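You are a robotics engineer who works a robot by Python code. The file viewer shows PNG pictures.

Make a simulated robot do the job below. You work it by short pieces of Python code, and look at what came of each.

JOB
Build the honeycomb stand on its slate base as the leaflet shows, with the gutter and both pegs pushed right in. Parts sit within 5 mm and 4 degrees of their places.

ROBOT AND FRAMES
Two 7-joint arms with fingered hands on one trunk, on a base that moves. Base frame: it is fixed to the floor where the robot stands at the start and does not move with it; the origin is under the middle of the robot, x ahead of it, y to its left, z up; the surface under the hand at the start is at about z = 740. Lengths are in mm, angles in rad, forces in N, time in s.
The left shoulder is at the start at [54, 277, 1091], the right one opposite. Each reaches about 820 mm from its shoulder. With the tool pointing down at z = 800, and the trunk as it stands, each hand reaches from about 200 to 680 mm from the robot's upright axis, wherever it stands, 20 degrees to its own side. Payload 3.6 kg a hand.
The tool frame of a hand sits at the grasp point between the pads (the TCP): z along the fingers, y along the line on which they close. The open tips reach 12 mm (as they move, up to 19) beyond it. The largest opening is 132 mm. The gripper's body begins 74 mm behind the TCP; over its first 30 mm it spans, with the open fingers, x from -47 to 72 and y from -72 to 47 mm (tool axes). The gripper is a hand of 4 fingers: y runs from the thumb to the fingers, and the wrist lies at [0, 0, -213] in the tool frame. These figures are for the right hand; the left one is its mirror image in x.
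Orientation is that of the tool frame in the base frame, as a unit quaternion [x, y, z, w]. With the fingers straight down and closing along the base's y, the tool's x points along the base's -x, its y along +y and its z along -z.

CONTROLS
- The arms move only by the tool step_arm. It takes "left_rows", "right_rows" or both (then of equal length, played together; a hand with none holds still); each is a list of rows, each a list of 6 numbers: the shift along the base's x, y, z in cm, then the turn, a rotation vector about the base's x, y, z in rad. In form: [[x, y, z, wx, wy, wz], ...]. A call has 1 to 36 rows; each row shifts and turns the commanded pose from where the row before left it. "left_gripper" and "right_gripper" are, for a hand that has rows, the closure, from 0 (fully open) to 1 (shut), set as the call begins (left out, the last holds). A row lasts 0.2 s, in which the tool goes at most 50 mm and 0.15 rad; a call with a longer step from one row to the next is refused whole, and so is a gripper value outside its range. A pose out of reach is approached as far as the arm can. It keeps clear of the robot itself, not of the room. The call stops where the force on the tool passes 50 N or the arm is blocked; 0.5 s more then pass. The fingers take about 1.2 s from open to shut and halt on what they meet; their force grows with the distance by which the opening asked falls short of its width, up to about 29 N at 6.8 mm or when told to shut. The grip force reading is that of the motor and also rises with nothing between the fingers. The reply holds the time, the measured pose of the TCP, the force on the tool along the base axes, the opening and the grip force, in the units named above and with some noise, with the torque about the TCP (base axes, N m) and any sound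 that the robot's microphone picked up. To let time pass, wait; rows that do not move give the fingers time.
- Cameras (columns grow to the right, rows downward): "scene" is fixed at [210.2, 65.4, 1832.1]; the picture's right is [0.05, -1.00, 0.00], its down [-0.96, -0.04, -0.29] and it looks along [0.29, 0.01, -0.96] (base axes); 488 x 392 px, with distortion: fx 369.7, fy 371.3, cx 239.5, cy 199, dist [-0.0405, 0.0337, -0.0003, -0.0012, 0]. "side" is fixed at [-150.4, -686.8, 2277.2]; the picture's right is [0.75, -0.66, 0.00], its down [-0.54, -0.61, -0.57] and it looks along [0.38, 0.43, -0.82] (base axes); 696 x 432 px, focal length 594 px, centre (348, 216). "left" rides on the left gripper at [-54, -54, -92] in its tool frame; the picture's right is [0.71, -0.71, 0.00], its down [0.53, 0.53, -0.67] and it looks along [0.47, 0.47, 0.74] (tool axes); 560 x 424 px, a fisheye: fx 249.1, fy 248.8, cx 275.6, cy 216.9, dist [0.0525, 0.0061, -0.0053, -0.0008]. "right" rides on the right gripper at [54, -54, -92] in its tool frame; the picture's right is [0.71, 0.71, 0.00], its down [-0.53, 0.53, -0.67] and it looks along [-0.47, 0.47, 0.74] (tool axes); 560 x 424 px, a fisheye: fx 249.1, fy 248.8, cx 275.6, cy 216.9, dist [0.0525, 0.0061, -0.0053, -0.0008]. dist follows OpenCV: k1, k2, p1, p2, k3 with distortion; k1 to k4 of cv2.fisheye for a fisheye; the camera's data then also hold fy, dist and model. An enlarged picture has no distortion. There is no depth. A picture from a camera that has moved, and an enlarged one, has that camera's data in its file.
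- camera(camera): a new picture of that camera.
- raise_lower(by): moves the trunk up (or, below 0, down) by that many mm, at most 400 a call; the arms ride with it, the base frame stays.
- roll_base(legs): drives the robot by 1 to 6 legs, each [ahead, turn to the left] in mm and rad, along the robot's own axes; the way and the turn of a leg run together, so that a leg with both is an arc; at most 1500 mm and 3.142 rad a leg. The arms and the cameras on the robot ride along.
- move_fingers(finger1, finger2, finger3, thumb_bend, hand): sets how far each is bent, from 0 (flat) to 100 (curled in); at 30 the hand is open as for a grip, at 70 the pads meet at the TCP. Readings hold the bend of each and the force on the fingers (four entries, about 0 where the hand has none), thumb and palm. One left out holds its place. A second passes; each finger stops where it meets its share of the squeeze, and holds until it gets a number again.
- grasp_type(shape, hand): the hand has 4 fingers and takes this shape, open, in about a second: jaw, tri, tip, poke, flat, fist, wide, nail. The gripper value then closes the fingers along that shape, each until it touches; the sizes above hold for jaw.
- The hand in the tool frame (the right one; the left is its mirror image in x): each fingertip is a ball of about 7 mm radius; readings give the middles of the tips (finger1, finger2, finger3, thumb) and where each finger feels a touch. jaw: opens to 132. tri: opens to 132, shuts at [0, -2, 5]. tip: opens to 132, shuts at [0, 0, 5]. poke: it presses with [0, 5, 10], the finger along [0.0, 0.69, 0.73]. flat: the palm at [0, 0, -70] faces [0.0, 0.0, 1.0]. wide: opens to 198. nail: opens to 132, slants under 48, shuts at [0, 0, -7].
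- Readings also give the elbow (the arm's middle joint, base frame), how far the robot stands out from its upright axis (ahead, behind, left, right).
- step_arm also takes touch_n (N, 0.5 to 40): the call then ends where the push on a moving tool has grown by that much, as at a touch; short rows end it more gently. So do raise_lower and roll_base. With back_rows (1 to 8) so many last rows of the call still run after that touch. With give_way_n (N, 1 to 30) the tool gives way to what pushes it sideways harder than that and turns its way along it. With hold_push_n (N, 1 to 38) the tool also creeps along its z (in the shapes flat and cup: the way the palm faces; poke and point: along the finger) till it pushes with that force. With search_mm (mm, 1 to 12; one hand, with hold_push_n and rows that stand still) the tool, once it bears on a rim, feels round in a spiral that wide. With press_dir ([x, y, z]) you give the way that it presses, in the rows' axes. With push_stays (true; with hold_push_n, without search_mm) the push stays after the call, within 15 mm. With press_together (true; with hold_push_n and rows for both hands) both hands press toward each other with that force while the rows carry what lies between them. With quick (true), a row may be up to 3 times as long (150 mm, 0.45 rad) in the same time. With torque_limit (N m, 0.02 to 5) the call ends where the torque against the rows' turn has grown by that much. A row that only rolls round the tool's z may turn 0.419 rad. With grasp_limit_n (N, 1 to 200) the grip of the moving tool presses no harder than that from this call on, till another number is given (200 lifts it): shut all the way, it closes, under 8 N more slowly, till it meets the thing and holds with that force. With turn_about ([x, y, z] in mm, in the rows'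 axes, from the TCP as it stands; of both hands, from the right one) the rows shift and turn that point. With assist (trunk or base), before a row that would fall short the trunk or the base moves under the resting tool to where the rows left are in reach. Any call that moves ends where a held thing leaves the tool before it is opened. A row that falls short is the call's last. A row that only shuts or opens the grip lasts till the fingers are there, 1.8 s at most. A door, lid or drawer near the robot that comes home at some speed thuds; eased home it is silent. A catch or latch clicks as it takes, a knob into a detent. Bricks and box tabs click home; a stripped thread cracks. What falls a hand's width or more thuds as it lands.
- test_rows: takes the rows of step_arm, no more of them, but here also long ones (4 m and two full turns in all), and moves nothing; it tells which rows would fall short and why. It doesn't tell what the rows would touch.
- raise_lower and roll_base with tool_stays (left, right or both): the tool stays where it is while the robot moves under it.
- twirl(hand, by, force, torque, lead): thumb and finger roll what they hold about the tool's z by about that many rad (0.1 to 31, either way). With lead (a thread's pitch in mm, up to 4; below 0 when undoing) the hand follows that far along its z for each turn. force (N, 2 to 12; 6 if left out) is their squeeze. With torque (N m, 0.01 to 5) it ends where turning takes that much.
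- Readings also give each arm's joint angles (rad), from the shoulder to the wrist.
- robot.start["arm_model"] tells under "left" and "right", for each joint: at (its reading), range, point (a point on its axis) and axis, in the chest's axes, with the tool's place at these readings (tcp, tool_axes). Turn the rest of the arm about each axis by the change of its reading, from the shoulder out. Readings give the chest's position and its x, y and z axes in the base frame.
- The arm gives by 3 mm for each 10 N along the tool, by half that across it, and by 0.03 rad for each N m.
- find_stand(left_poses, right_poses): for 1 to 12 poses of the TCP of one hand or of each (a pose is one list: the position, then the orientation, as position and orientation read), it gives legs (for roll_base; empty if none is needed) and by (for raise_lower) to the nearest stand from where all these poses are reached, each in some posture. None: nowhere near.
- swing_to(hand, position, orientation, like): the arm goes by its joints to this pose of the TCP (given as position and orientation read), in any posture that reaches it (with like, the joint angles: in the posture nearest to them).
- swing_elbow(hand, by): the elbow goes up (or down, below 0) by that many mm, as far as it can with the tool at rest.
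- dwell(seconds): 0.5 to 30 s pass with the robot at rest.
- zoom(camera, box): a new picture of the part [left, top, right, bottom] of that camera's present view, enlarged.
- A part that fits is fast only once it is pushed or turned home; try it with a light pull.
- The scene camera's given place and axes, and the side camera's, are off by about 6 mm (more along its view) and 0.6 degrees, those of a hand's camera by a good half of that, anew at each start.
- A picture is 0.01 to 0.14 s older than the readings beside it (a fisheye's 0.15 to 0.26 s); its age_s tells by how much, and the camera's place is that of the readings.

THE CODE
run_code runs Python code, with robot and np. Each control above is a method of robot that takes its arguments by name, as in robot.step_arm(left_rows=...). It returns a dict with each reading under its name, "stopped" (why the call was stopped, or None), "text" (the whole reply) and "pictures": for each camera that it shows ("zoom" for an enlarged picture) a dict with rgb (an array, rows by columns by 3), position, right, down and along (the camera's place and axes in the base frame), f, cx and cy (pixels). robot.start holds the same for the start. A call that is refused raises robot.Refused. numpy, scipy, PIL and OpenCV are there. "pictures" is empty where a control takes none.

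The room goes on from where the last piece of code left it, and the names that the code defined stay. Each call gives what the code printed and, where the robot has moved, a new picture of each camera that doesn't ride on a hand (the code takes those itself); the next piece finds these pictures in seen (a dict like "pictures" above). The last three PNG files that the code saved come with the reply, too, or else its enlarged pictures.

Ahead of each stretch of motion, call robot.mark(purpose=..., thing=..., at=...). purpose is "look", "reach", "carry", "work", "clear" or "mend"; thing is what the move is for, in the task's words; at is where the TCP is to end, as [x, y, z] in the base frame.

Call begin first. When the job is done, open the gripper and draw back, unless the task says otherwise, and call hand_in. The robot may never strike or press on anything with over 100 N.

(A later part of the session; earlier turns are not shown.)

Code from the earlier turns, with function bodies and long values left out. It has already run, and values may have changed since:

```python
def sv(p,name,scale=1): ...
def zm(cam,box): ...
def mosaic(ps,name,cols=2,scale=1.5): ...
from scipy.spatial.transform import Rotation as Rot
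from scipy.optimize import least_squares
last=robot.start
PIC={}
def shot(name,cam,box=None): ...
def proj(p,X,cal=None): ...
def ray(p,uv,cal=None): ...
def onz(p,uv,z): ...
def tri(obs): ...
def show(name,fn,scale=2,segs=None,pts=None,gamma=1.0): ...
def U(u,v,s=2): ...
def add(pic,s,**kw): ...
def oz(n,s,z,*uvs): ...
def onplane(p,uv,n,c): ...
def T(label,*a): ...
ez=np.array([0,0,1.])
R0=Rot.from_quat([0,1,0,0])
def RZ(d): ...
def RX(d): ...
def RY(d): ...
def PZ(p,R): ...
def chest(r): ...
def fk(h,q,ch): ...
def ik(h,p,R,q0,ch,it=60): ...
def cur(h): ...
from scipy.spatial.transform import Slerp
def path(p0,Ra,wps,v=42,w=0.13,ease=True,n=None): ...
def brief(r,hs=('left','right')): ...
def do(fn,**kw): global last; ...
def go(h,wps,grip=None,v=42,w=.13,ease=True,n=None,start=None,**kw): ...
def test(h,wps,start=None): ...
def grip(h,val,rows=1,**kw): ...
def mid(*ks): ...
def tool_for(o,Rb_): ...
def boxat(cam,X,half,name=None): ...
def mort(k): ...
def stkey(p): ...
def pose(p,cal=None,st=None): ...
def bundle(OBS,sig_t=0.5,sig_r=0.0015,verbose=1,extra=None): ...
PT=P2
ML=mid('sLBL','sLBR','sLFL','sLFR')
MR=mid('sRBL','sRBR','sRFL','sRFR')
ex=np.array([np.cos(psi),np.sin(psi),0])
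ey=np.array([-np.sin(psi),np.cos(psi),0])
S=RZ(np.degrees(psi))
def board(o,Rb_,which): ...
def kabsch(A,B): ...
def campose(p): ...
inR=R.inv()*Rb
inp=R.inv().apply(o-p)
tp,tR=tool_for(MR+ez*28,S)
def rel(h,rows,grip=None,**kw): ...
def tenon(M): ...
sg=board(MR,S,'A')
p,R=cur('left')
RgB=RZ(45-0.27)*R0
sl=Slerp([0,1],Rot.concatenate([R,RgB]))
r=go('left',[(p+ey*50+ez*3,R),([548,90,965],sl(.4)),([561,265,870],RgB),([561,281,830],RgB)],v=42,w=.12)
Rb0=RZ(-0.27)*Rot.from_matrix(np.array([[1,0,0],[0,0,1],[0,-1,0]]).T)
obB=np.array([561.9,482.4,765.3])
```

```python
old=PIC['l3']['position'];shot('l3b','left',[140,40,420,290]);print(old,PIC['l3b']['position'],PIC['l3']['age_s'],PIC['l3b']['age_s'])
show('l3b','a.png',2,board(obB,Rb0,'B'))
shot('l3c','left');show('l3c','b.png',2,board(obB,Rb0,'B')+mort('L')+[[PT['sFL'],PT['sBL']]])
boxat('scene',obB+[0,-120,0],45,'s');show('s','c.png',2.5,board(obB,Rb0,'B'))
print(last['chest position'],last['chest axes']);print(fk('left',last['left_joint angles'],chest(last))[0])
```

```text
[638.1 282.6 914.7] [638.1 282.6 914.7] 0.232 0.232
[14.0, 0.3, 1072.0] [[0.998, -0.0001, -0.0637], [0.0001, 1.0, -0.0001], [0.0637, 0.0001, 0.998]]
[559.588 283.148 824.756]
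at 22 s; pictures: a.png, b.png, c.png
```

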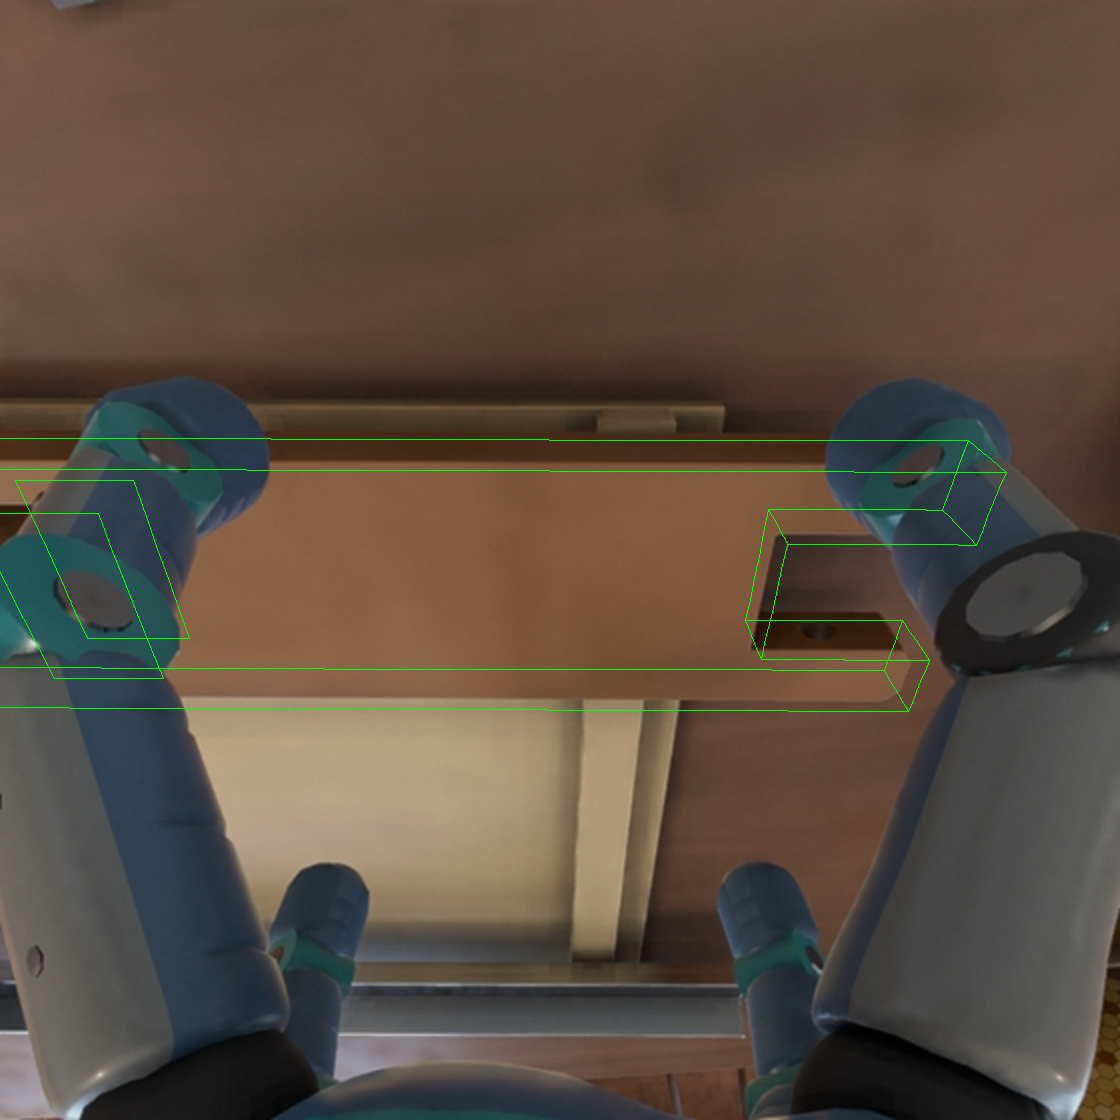

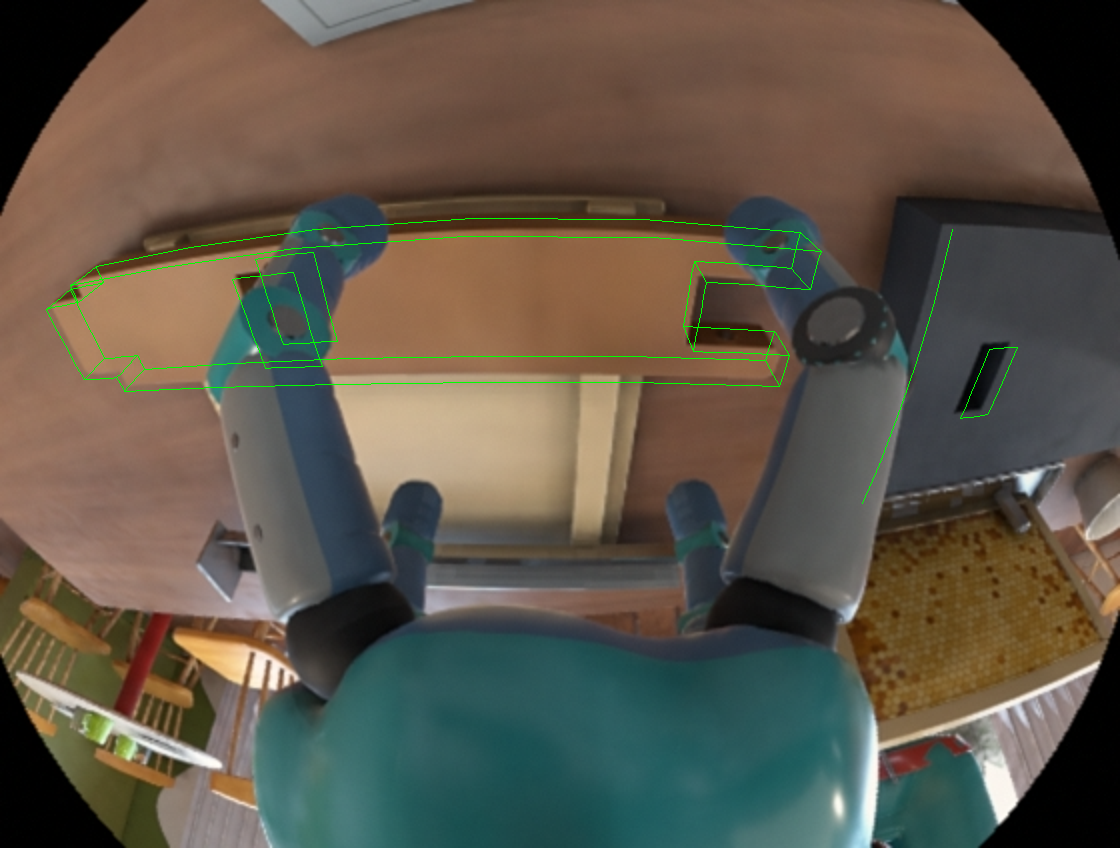

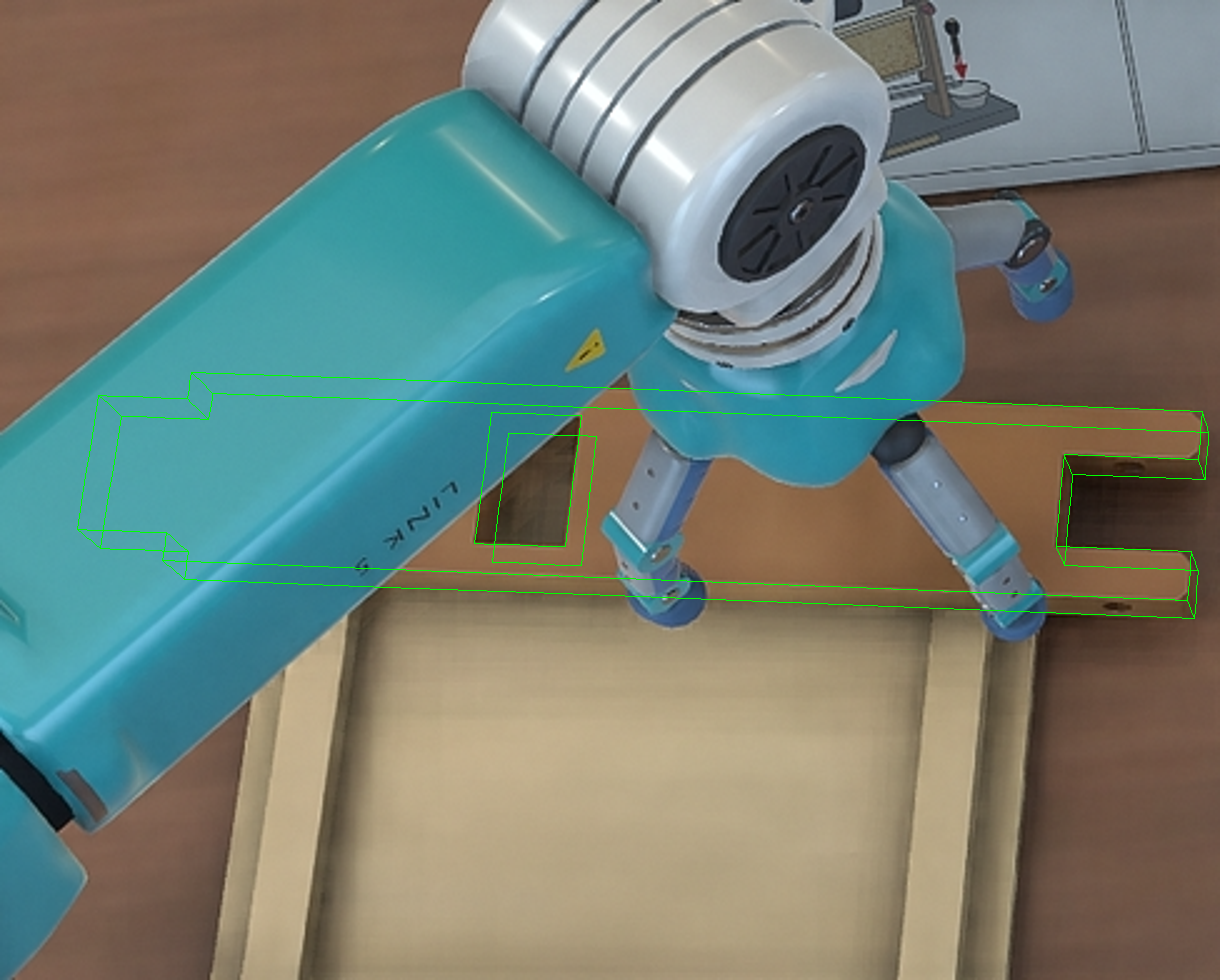

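```python
r=go('left',[([561.0,281,769.5],RgB)],v=22)
r=grip('left',1.0)
shot('l4','left');shot('l4r','left',[380,60,560,240]);shot('l4l','left',[0,110,150,280])
p,R=cur('left');inR=R.inv()*Rb0; inp=R.inv().apply(obB-p);print(inp)
sg=board(obB,Rb0,'B')+mort('L')+[[PT['sFL'],PT['sBL']]]
show('l4','a.png',2,sg);show('l4r','b.png',2,sg,gamma=.7);show('l4l','c.png',2,sg,gamma=.7)
```

```text
t 23.5 stopped None
left [562.3, 281.7, 771.2] [-0.381  0.924  0.    -0.003] F [0.2, 0.7, 0.1] T [-0.01, 0.0, 0.01] w 111.4 g 0.1
   q [1.319, 0.862, -1.351, 1.264, -1.599, 1.351, -0.124] elbow [325.7, 431.8, 1048.9]
t 25.7 stopped None
left [562.4, 281.7, 771.1] [-0.381  0.924  0.001 -0.002] F [0.6, 0.0, 0.6] T [0.0, 0.01, 0.0] w 74.6 g 28.9
   q [1.319, 0.862, -1.351, 1.265, -1.599, 1.351, -0.124] elbow [325.7, 431.8, 1048.9]
  tips [[-43.6, 0.2, 5.0], [0.1, 45.0, 4.8], [43.3, -0.1, 5.3], [0.6, -45.1, 5.2]] [48.0, 47.0, 48.0, 47.0] [29.1, 27.8, 28.7, 0.0, 27.7, 0.0]
[-141.123  142.703    5.867]
at 26 s; pictures: scene, side, a.png, b.png, c.png
```

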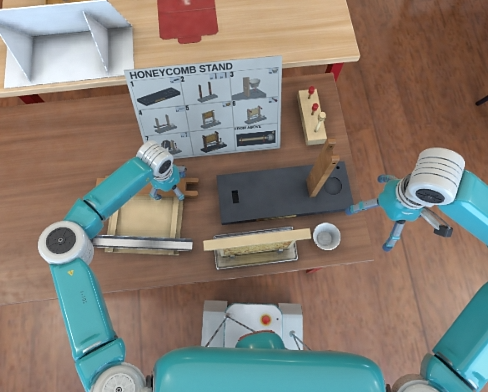

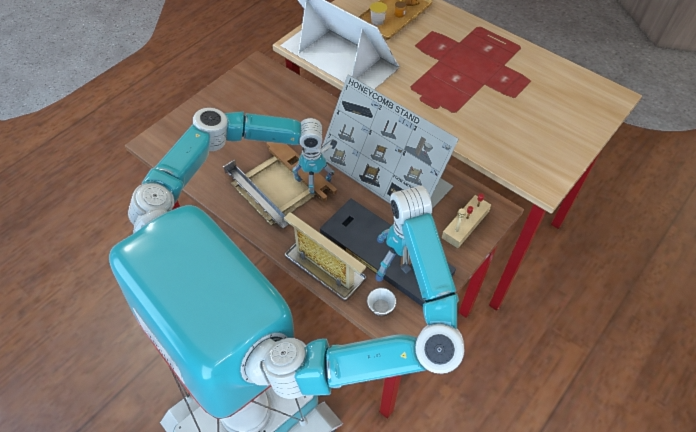

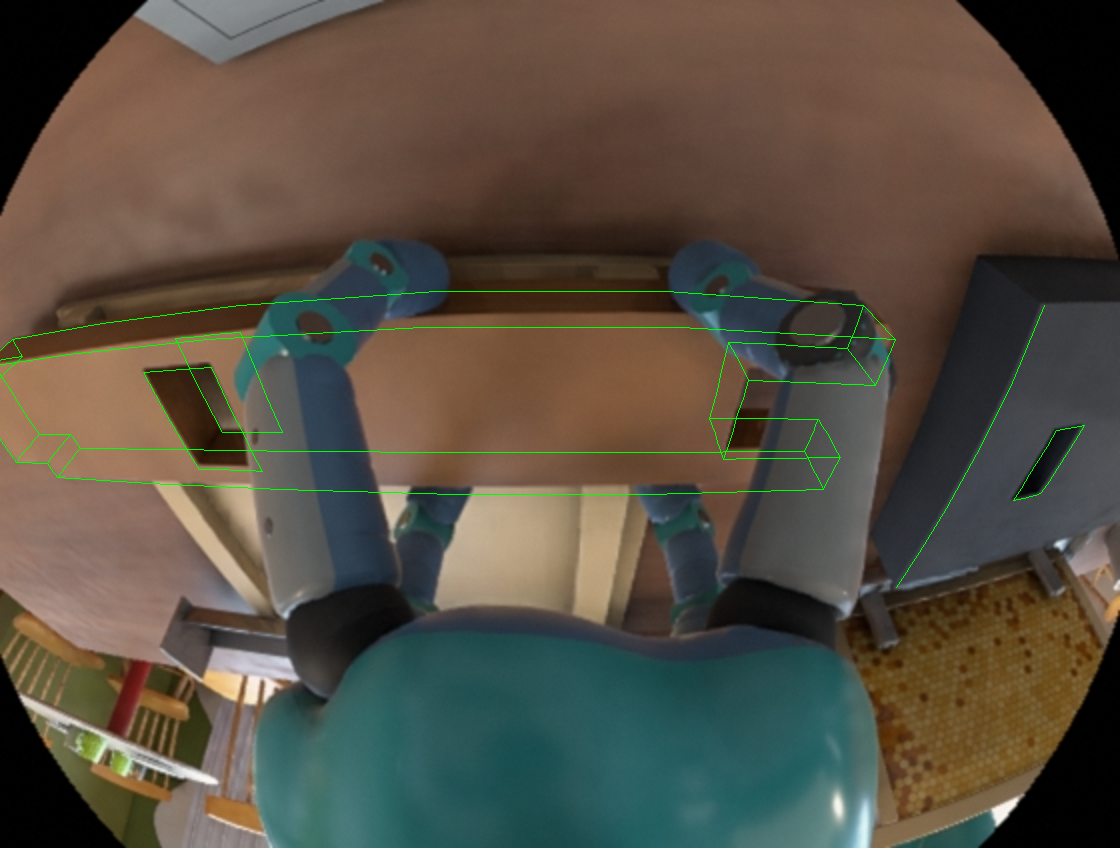

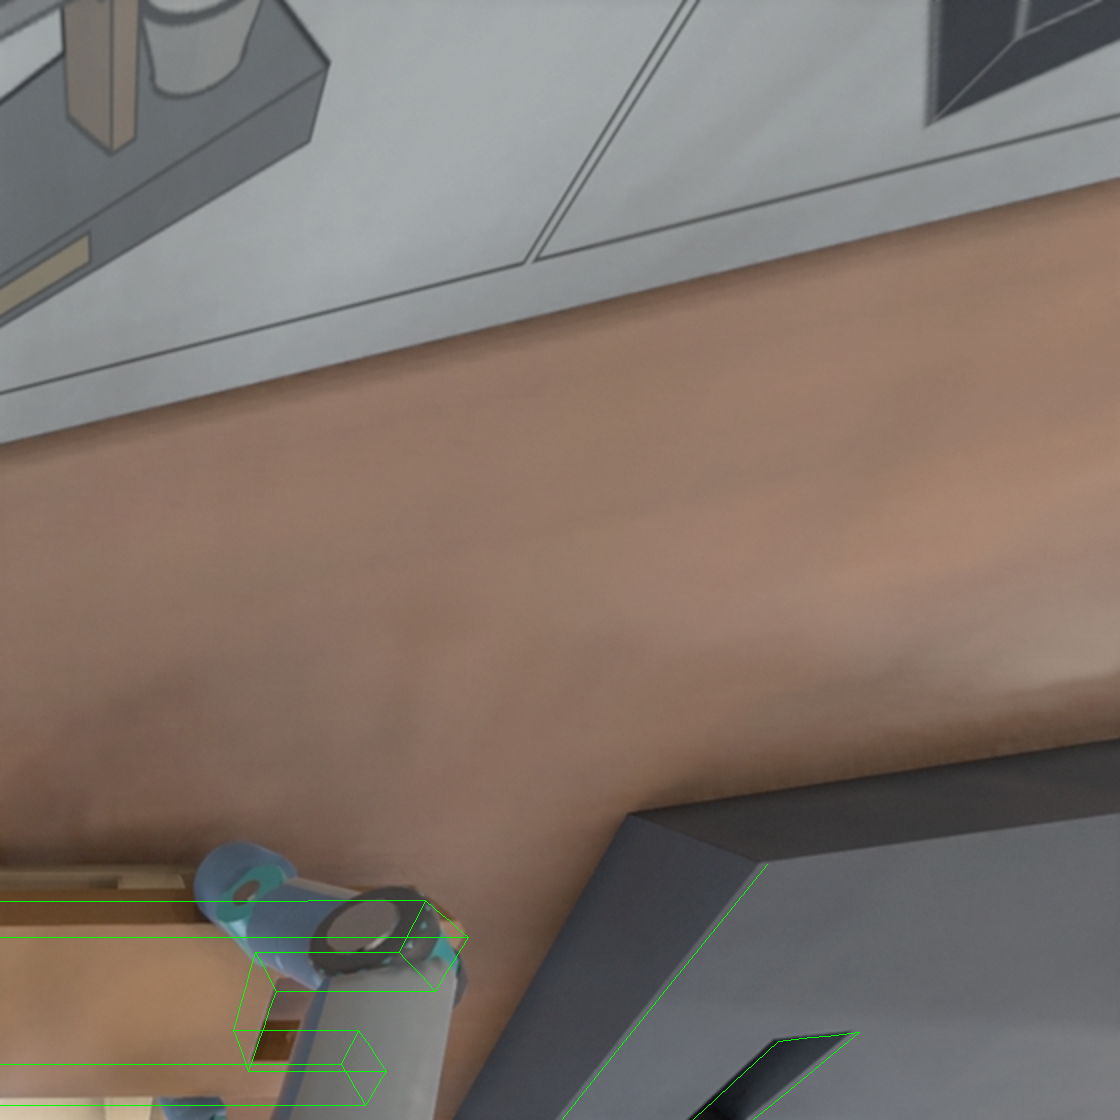

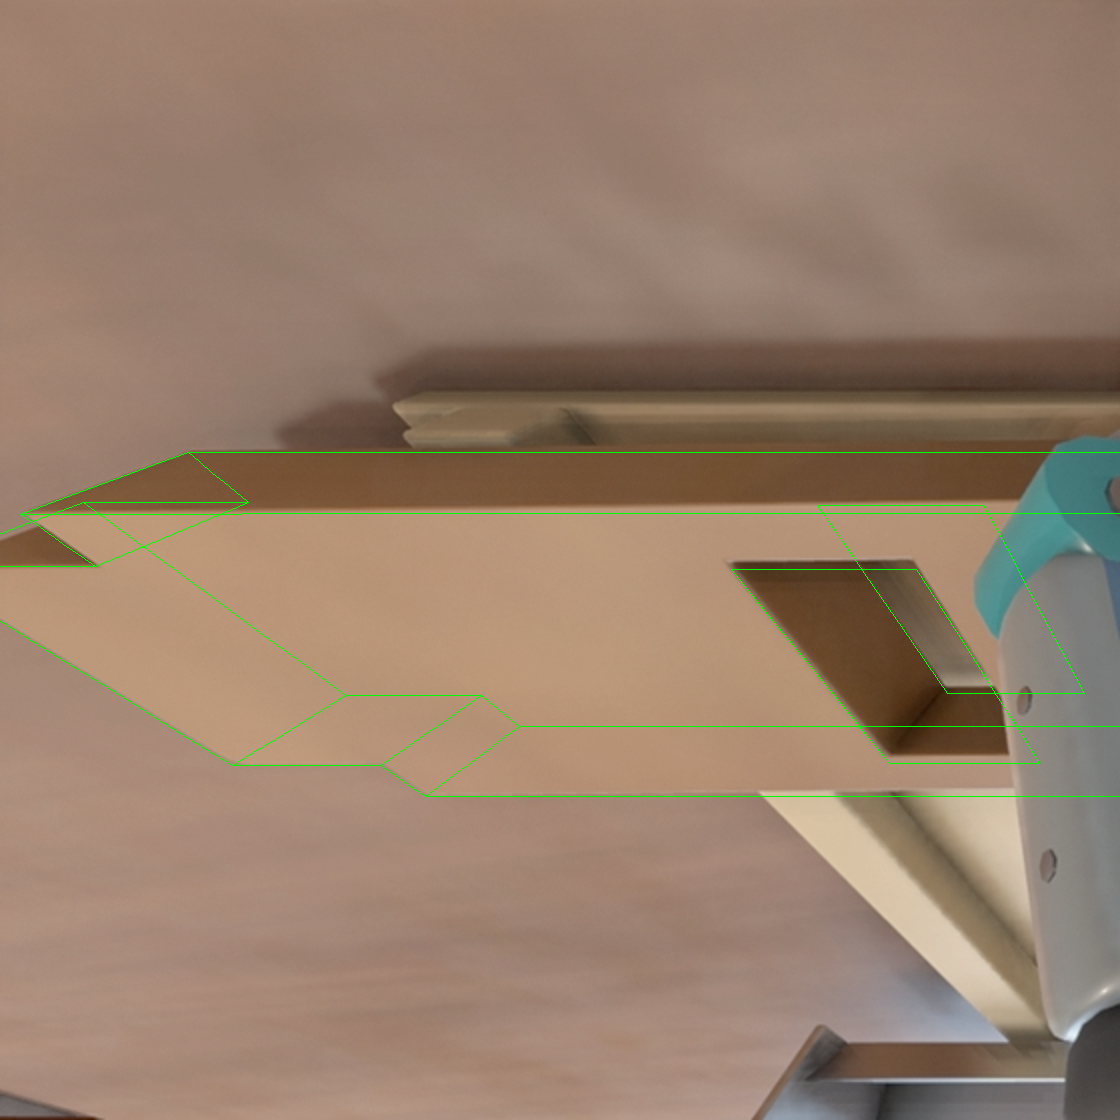

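```python
def fitpose(o0,R0_,obs,lines=(),sig=(5,.05)):
    """obs: (pic,scale,u,v,model point); lines: (pic,scale,u,v,A,B) picture point on model line AB"""
    def res(x):
        R=Rot.from_rotvec(x[3:]/100)*R0_;o=o0+x[:3];r=[]
        for n,s,u,v,m in obs: r+=list(proj(PIC[n],o+R.apply(m))[0]-U(u,v,s))
        for n,s,u,v,A,B in lines:
            L=proj(PIC[n],o+R.apply(np.linspace(A,B,60)));q=np.array(U(u,v,s));k=min(np.argmin(np.linalg.norm(L-q,axis=1)),58);t=L[k+1]-L[k];t/=np.linalg.norm(t);r.append(t[0]*(q-L[k])[1]-t[1]*(q-L[k])[0])
        return np.r_[r,x[:3]/sig[0],x[3:]/100/sig[1]]
    s=least_squares(res,np.zeros(6),loss='soft_l1',f_scale=1.5);x=s.x
    print('shift',x[:3],'rot',np.degrees(x[3:]/100),'res',res(x)[:-6].round(1))
    return o0+x[:3],Rot.from_rotvec(x[3:]/100)*R0_
o,Rb=fitpose(obB,Rb0,[('l4l',2,24,515,(27.8,8.7,0)),('l4l',2,189,452,(27.8,-8.7,0)),('l4l',2,98,567,(19.8,8.7,0)),('l4l',2,383,765,(-19.8,8.7,0)),('l4l',2,428,796,(-27.8,8.7,0)),('l4l',2,725,562,(19.3,8.7,85.9)),('l4l',2,913,560,(19.3,8.7,111.1)),('l4l',2,888,756,(-19.3,8.7,85.9)),('l4r',2,251,1062,(-13.5,8.7,247.3))],
 [('l4r',2,100,924,(27.8,8.7,0),(27.8,8.7,280)),('l4r',2,100,1098,(-27.8,8.7,0),(-27.8,8.7,280)),('l4r',2,100,889,(27.8,-8.7,0),(27.8,-8.7,280))])
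p,R=cur('left');inR=R.inv()*Rb; inp=R.inv().apply(o-p);print(inp)
hov,Rh=tool_for(ML+ez*40,S);print(hov)
sl=Slerp([0,1],Rot.concatenate([R,Rh]))
wps=[(p+[0,0,45],R),([556,255,935],sl(.32)),([545,170,1025],sl(.8)),(hov+[0,8,14],Rh),(hov,Rh)]
rows,X,Q=path(p,R,wps,v=38,w=.11)
tip=np.array([x+q.apply(inp+inR.apply([0,0,-25])) for x,q in zip(X,Q)]);top=np.array([x+q.apply(inp+inR.apply([0,0,285])) for x,q in zip(X,Q)]);print(len(rows));print(np.c_[X,tip,top].round())
```

```text
shift [-0.233  0.204 -0.28 ] rot [0.138 0.179 0.762] res [-0.6 -0.5  0.2  0.6 -0.1 -0.3  0.4  0.1  0.3  0.2  0.8 -0.4 -1.  -0.6  0.2  0.7 -0.2 -0.4 -0.5 -0.1 -0.4]
[-141.103  143.011    6.148]
[ 535.124   90.255 1012.535]
18
[[ 562.  282.  771.  561.  508.  765.  564.  198.  764.]
 [ 562.  282.  783.  561.  508.  777.  564.  198.  776.]
 [ 562.  282.  815.  561.  508.  809.  564.  198.  808.]
 [ 562.  280.  845.  559.  504.  816.  564.  196.  847.]
 [ 561.  275.  873.  557.  495.  821.  564.  192.  884.]
 [ 559.  268.  899.  554.  481.  823.  562.  187.  919.]
 [ 557.  261.  921.  551.  464.  823.  561.  181.  949.]
 [ 556.  253.  939.  549.  445.  820.  560.  177.  976.]
 [ 554.  245.  957.  547.  422.  818.  559.  173. 1002.]
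 [ 553.  235.  974.  546.  397.  817.  558.  169. 1026.]
 [ 552.  224.  990.  545.  368.  817.  556.  164. 1049.]
 [ 550.  212. 1004.  544.  337.  816.  555.  158. 1069.]
 [ 549.  198. 1015.  543.  302.  815.  553.  152. 1086.]
 [ 547.  183. 1023.  542.  265.  812.  551.  144. 1098.]
 [ 544.  166. 1025.  542.  225.  807.  548.  136. 1104.]
 [ 540.  143. 1026.  539.  178.  803.  544.  121. 1107.]
 [ 536.  116. 1026.  537.  127.  801.  539.  103. 1110.]
 [ 535.   96. 1024.  537.   89.  798.  537.   89. 1108.]
 [ 535.   90. 1013.  537.   84.  787.  537.   84. 1097.]]
at 26 s; pictures: none, as the robot has not moved
```

```python
robot.mark(purpose='carry',thing='left upright',at=(hov-ez*40).round(1).tolist())
r=do('step_arm',left_rows=rows+[[0]*6]);brief(r,('left',));tenon(ML)
p,R=cur('left');o=p+R.apply(inp);Rb=R*inR
for c,h in(('right',20),('side',14),('scene',16)): boxat(c,ML+ez*20,h,'k_'+c)
sg=board(o,Rb,'B')+mort('L')
show('k_right','a.png',2,sg,gamma=.7);show('k_side','b.png',2,sg,gamma=.7);show('k_scene','c.png',2.5,sg,gamma=.7)
```

```text
t 29.7 stopped None
left [536.9, 89.9, 1012.7] [ 0.316 -0.631  0.675  0.215] F [-1.1, 0.1, -1.3] T [0.01, 0.01, 0.04] w 74.8 g 28.7
   q [0.894, 0.846, -0.641, 1.613, -0.677, 0.724, -0.449] elbow [270.9, 467.2, 959.6]
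tenon [ 1.938 -1.02  15.178] [-0.102 -0.055  0.184]
at 30 s; pictures: scene, side, a.png, b.png, c.png
```

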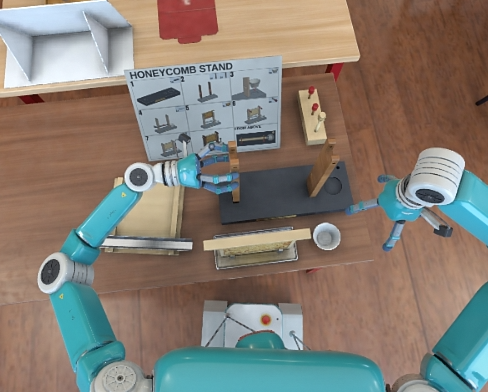

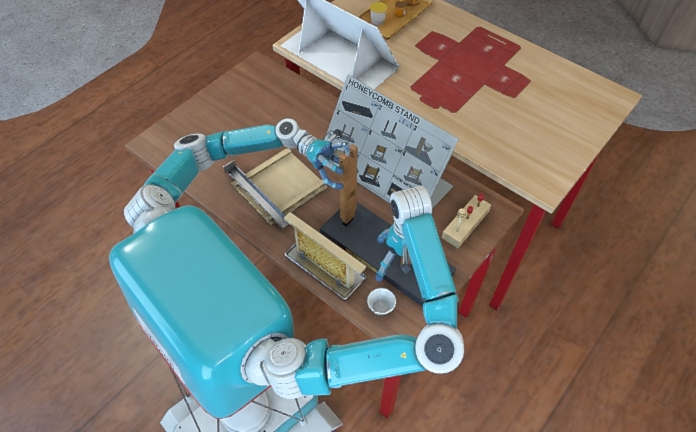

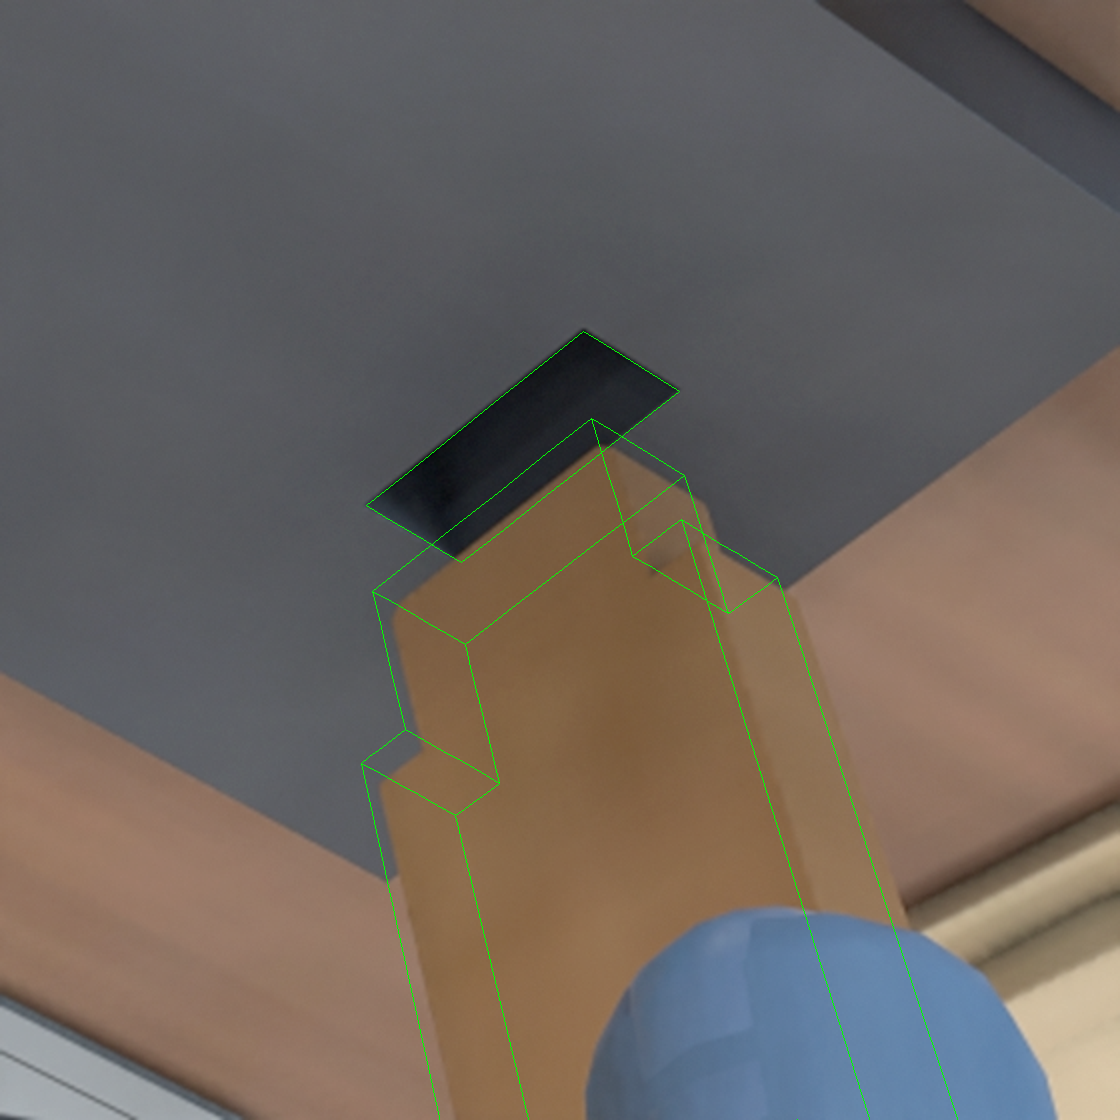

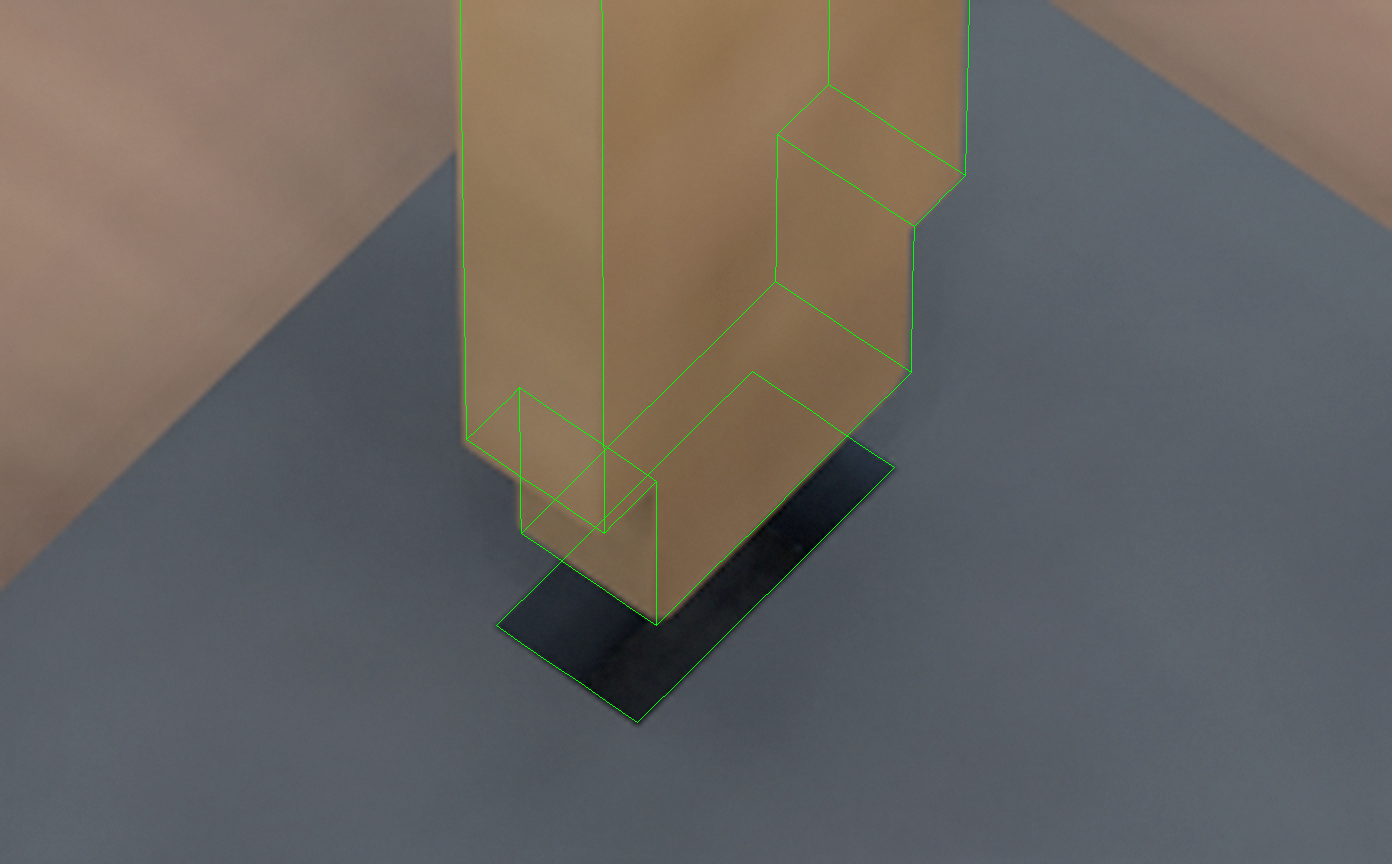

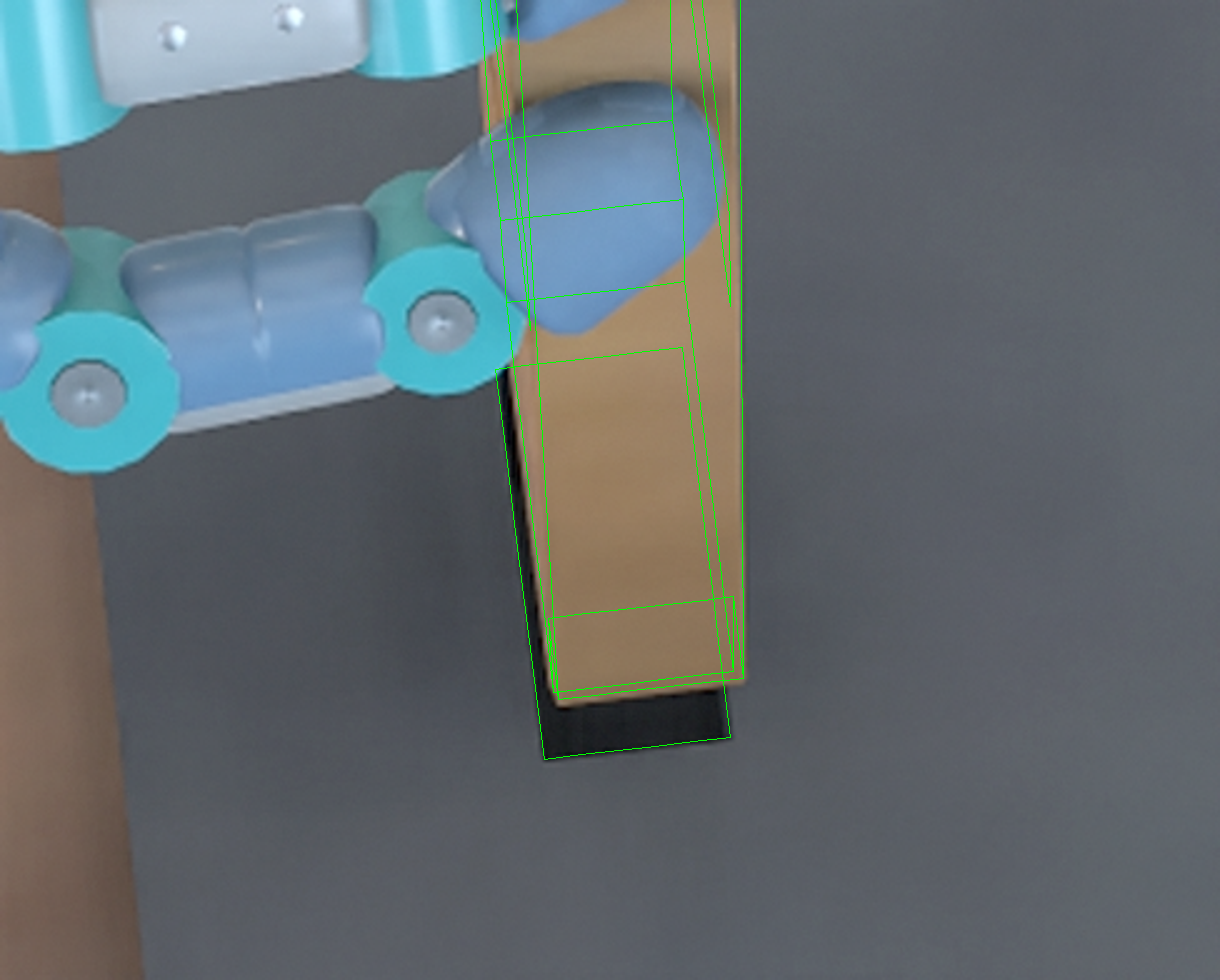

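```python
inp=inp+R.inv().apply(-ex*0.45+ey*0.15)
robot.mark(purpose='work',thing='left upright into its mortise',at=(hov-ez*40).round(1).tolist())
r=rel('left',[-ex*1.0+ey*.6-ez*4,-ex*.5+ey*.3-ez*5,-ez*3]);e=tenon(ML)
r=rel('left',[-ex*e[0]-ey*e[1]-ez*.5,-ez*2,-ez*3,-ez*4],touch_n=5);e=tenon(ML)
```

```text
t 30.8 stopped None
left [534.3, 89.4, 1000.9] [ 0.316 -0.632  0.674  0.214] F [-0.3, 0.1, -2.6] T [0.0, 0.02, -0.04] w 74.8 g 29.2
   q [0.869, 0.838, -0.639, 1.614, -0.681, 0.728, -0.471] elbow [270.6, 467.5, 953.5]
tenon [-0.807 -0.277  3.36 ] [ 0.073 -0.144  0.2  ]
t 31.9 stopped None
left [535.4, 90.6, 992.1] [ 0.316 -0.631  0.675  0.215] F [-0.8, 0.0, -1.4] T [-0.01, 0.01, 0.02] w 74.8 g 28.7
   q [0.855, 0.826, -0.637, 1.6, -0.681, 0.737, -0.492] elbow [268.4, 468.2, 946.6]
tenon [ 0.113  0.052 -5.422] [-0.102 -0.055  0.184]
at 32 s; pictures: scene, side
```

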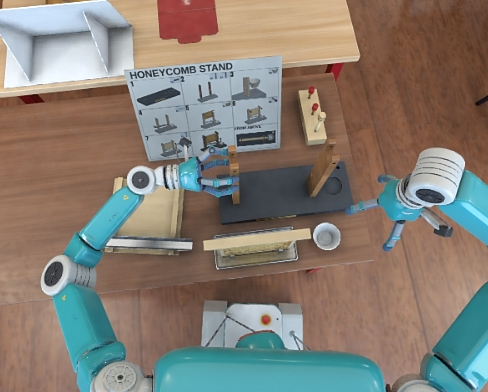

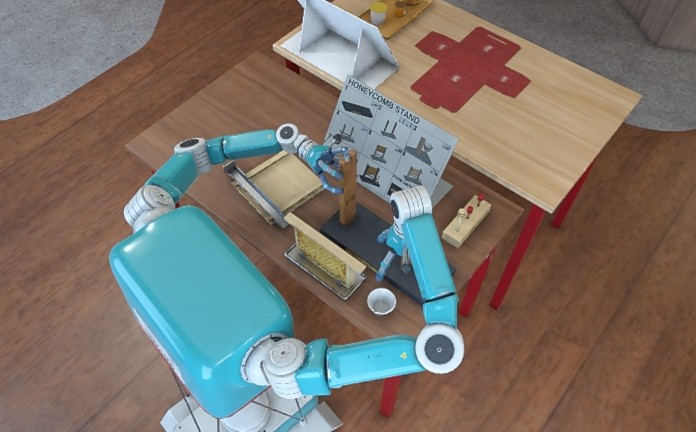

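```python
r=rel('left',[-ez*5+ey*.3,-ez*5+ey*.3,-ez*5,-ez*3,-ez*2,-ez*2,-ez*2],touch_n=14);tenon(ML)
for c,h in(('right',22),('side',16)): boxat(c,ML+ez*20,h,'k_'+c+'2')
sg=board(ML,S,'B')
show('k_right2','a.png',2,sg,gamma=.7);show('k_side2','b.png',2,sg,gamma=.7)
shot('l5','left');show('l5','c.png',2,sg+board(MR,S,'A')+[[PT[k] for k in('sFL','sFR','sBR','sBL','sFL')]])
```

```text
t 34.1 stopped None
left [535.4, 91.1, 972.5] [ 0.314 -0.63   0.677  0.214] F [0.7, 0.5, 7.8] T [0.04, 0.13, 0.0] w 74.8 g 28.9
   q [0.82, 0.798, -0.634, 1.574, -0.682, 0.754, -0.545] elbow [261.0, 459.6, 933.8]
tenon [  1.121  -0.535 -24.982] [-0.376 -0.29   0.202]
at 34 s; pictures: scene, side, a.png, b.png, c.png
```

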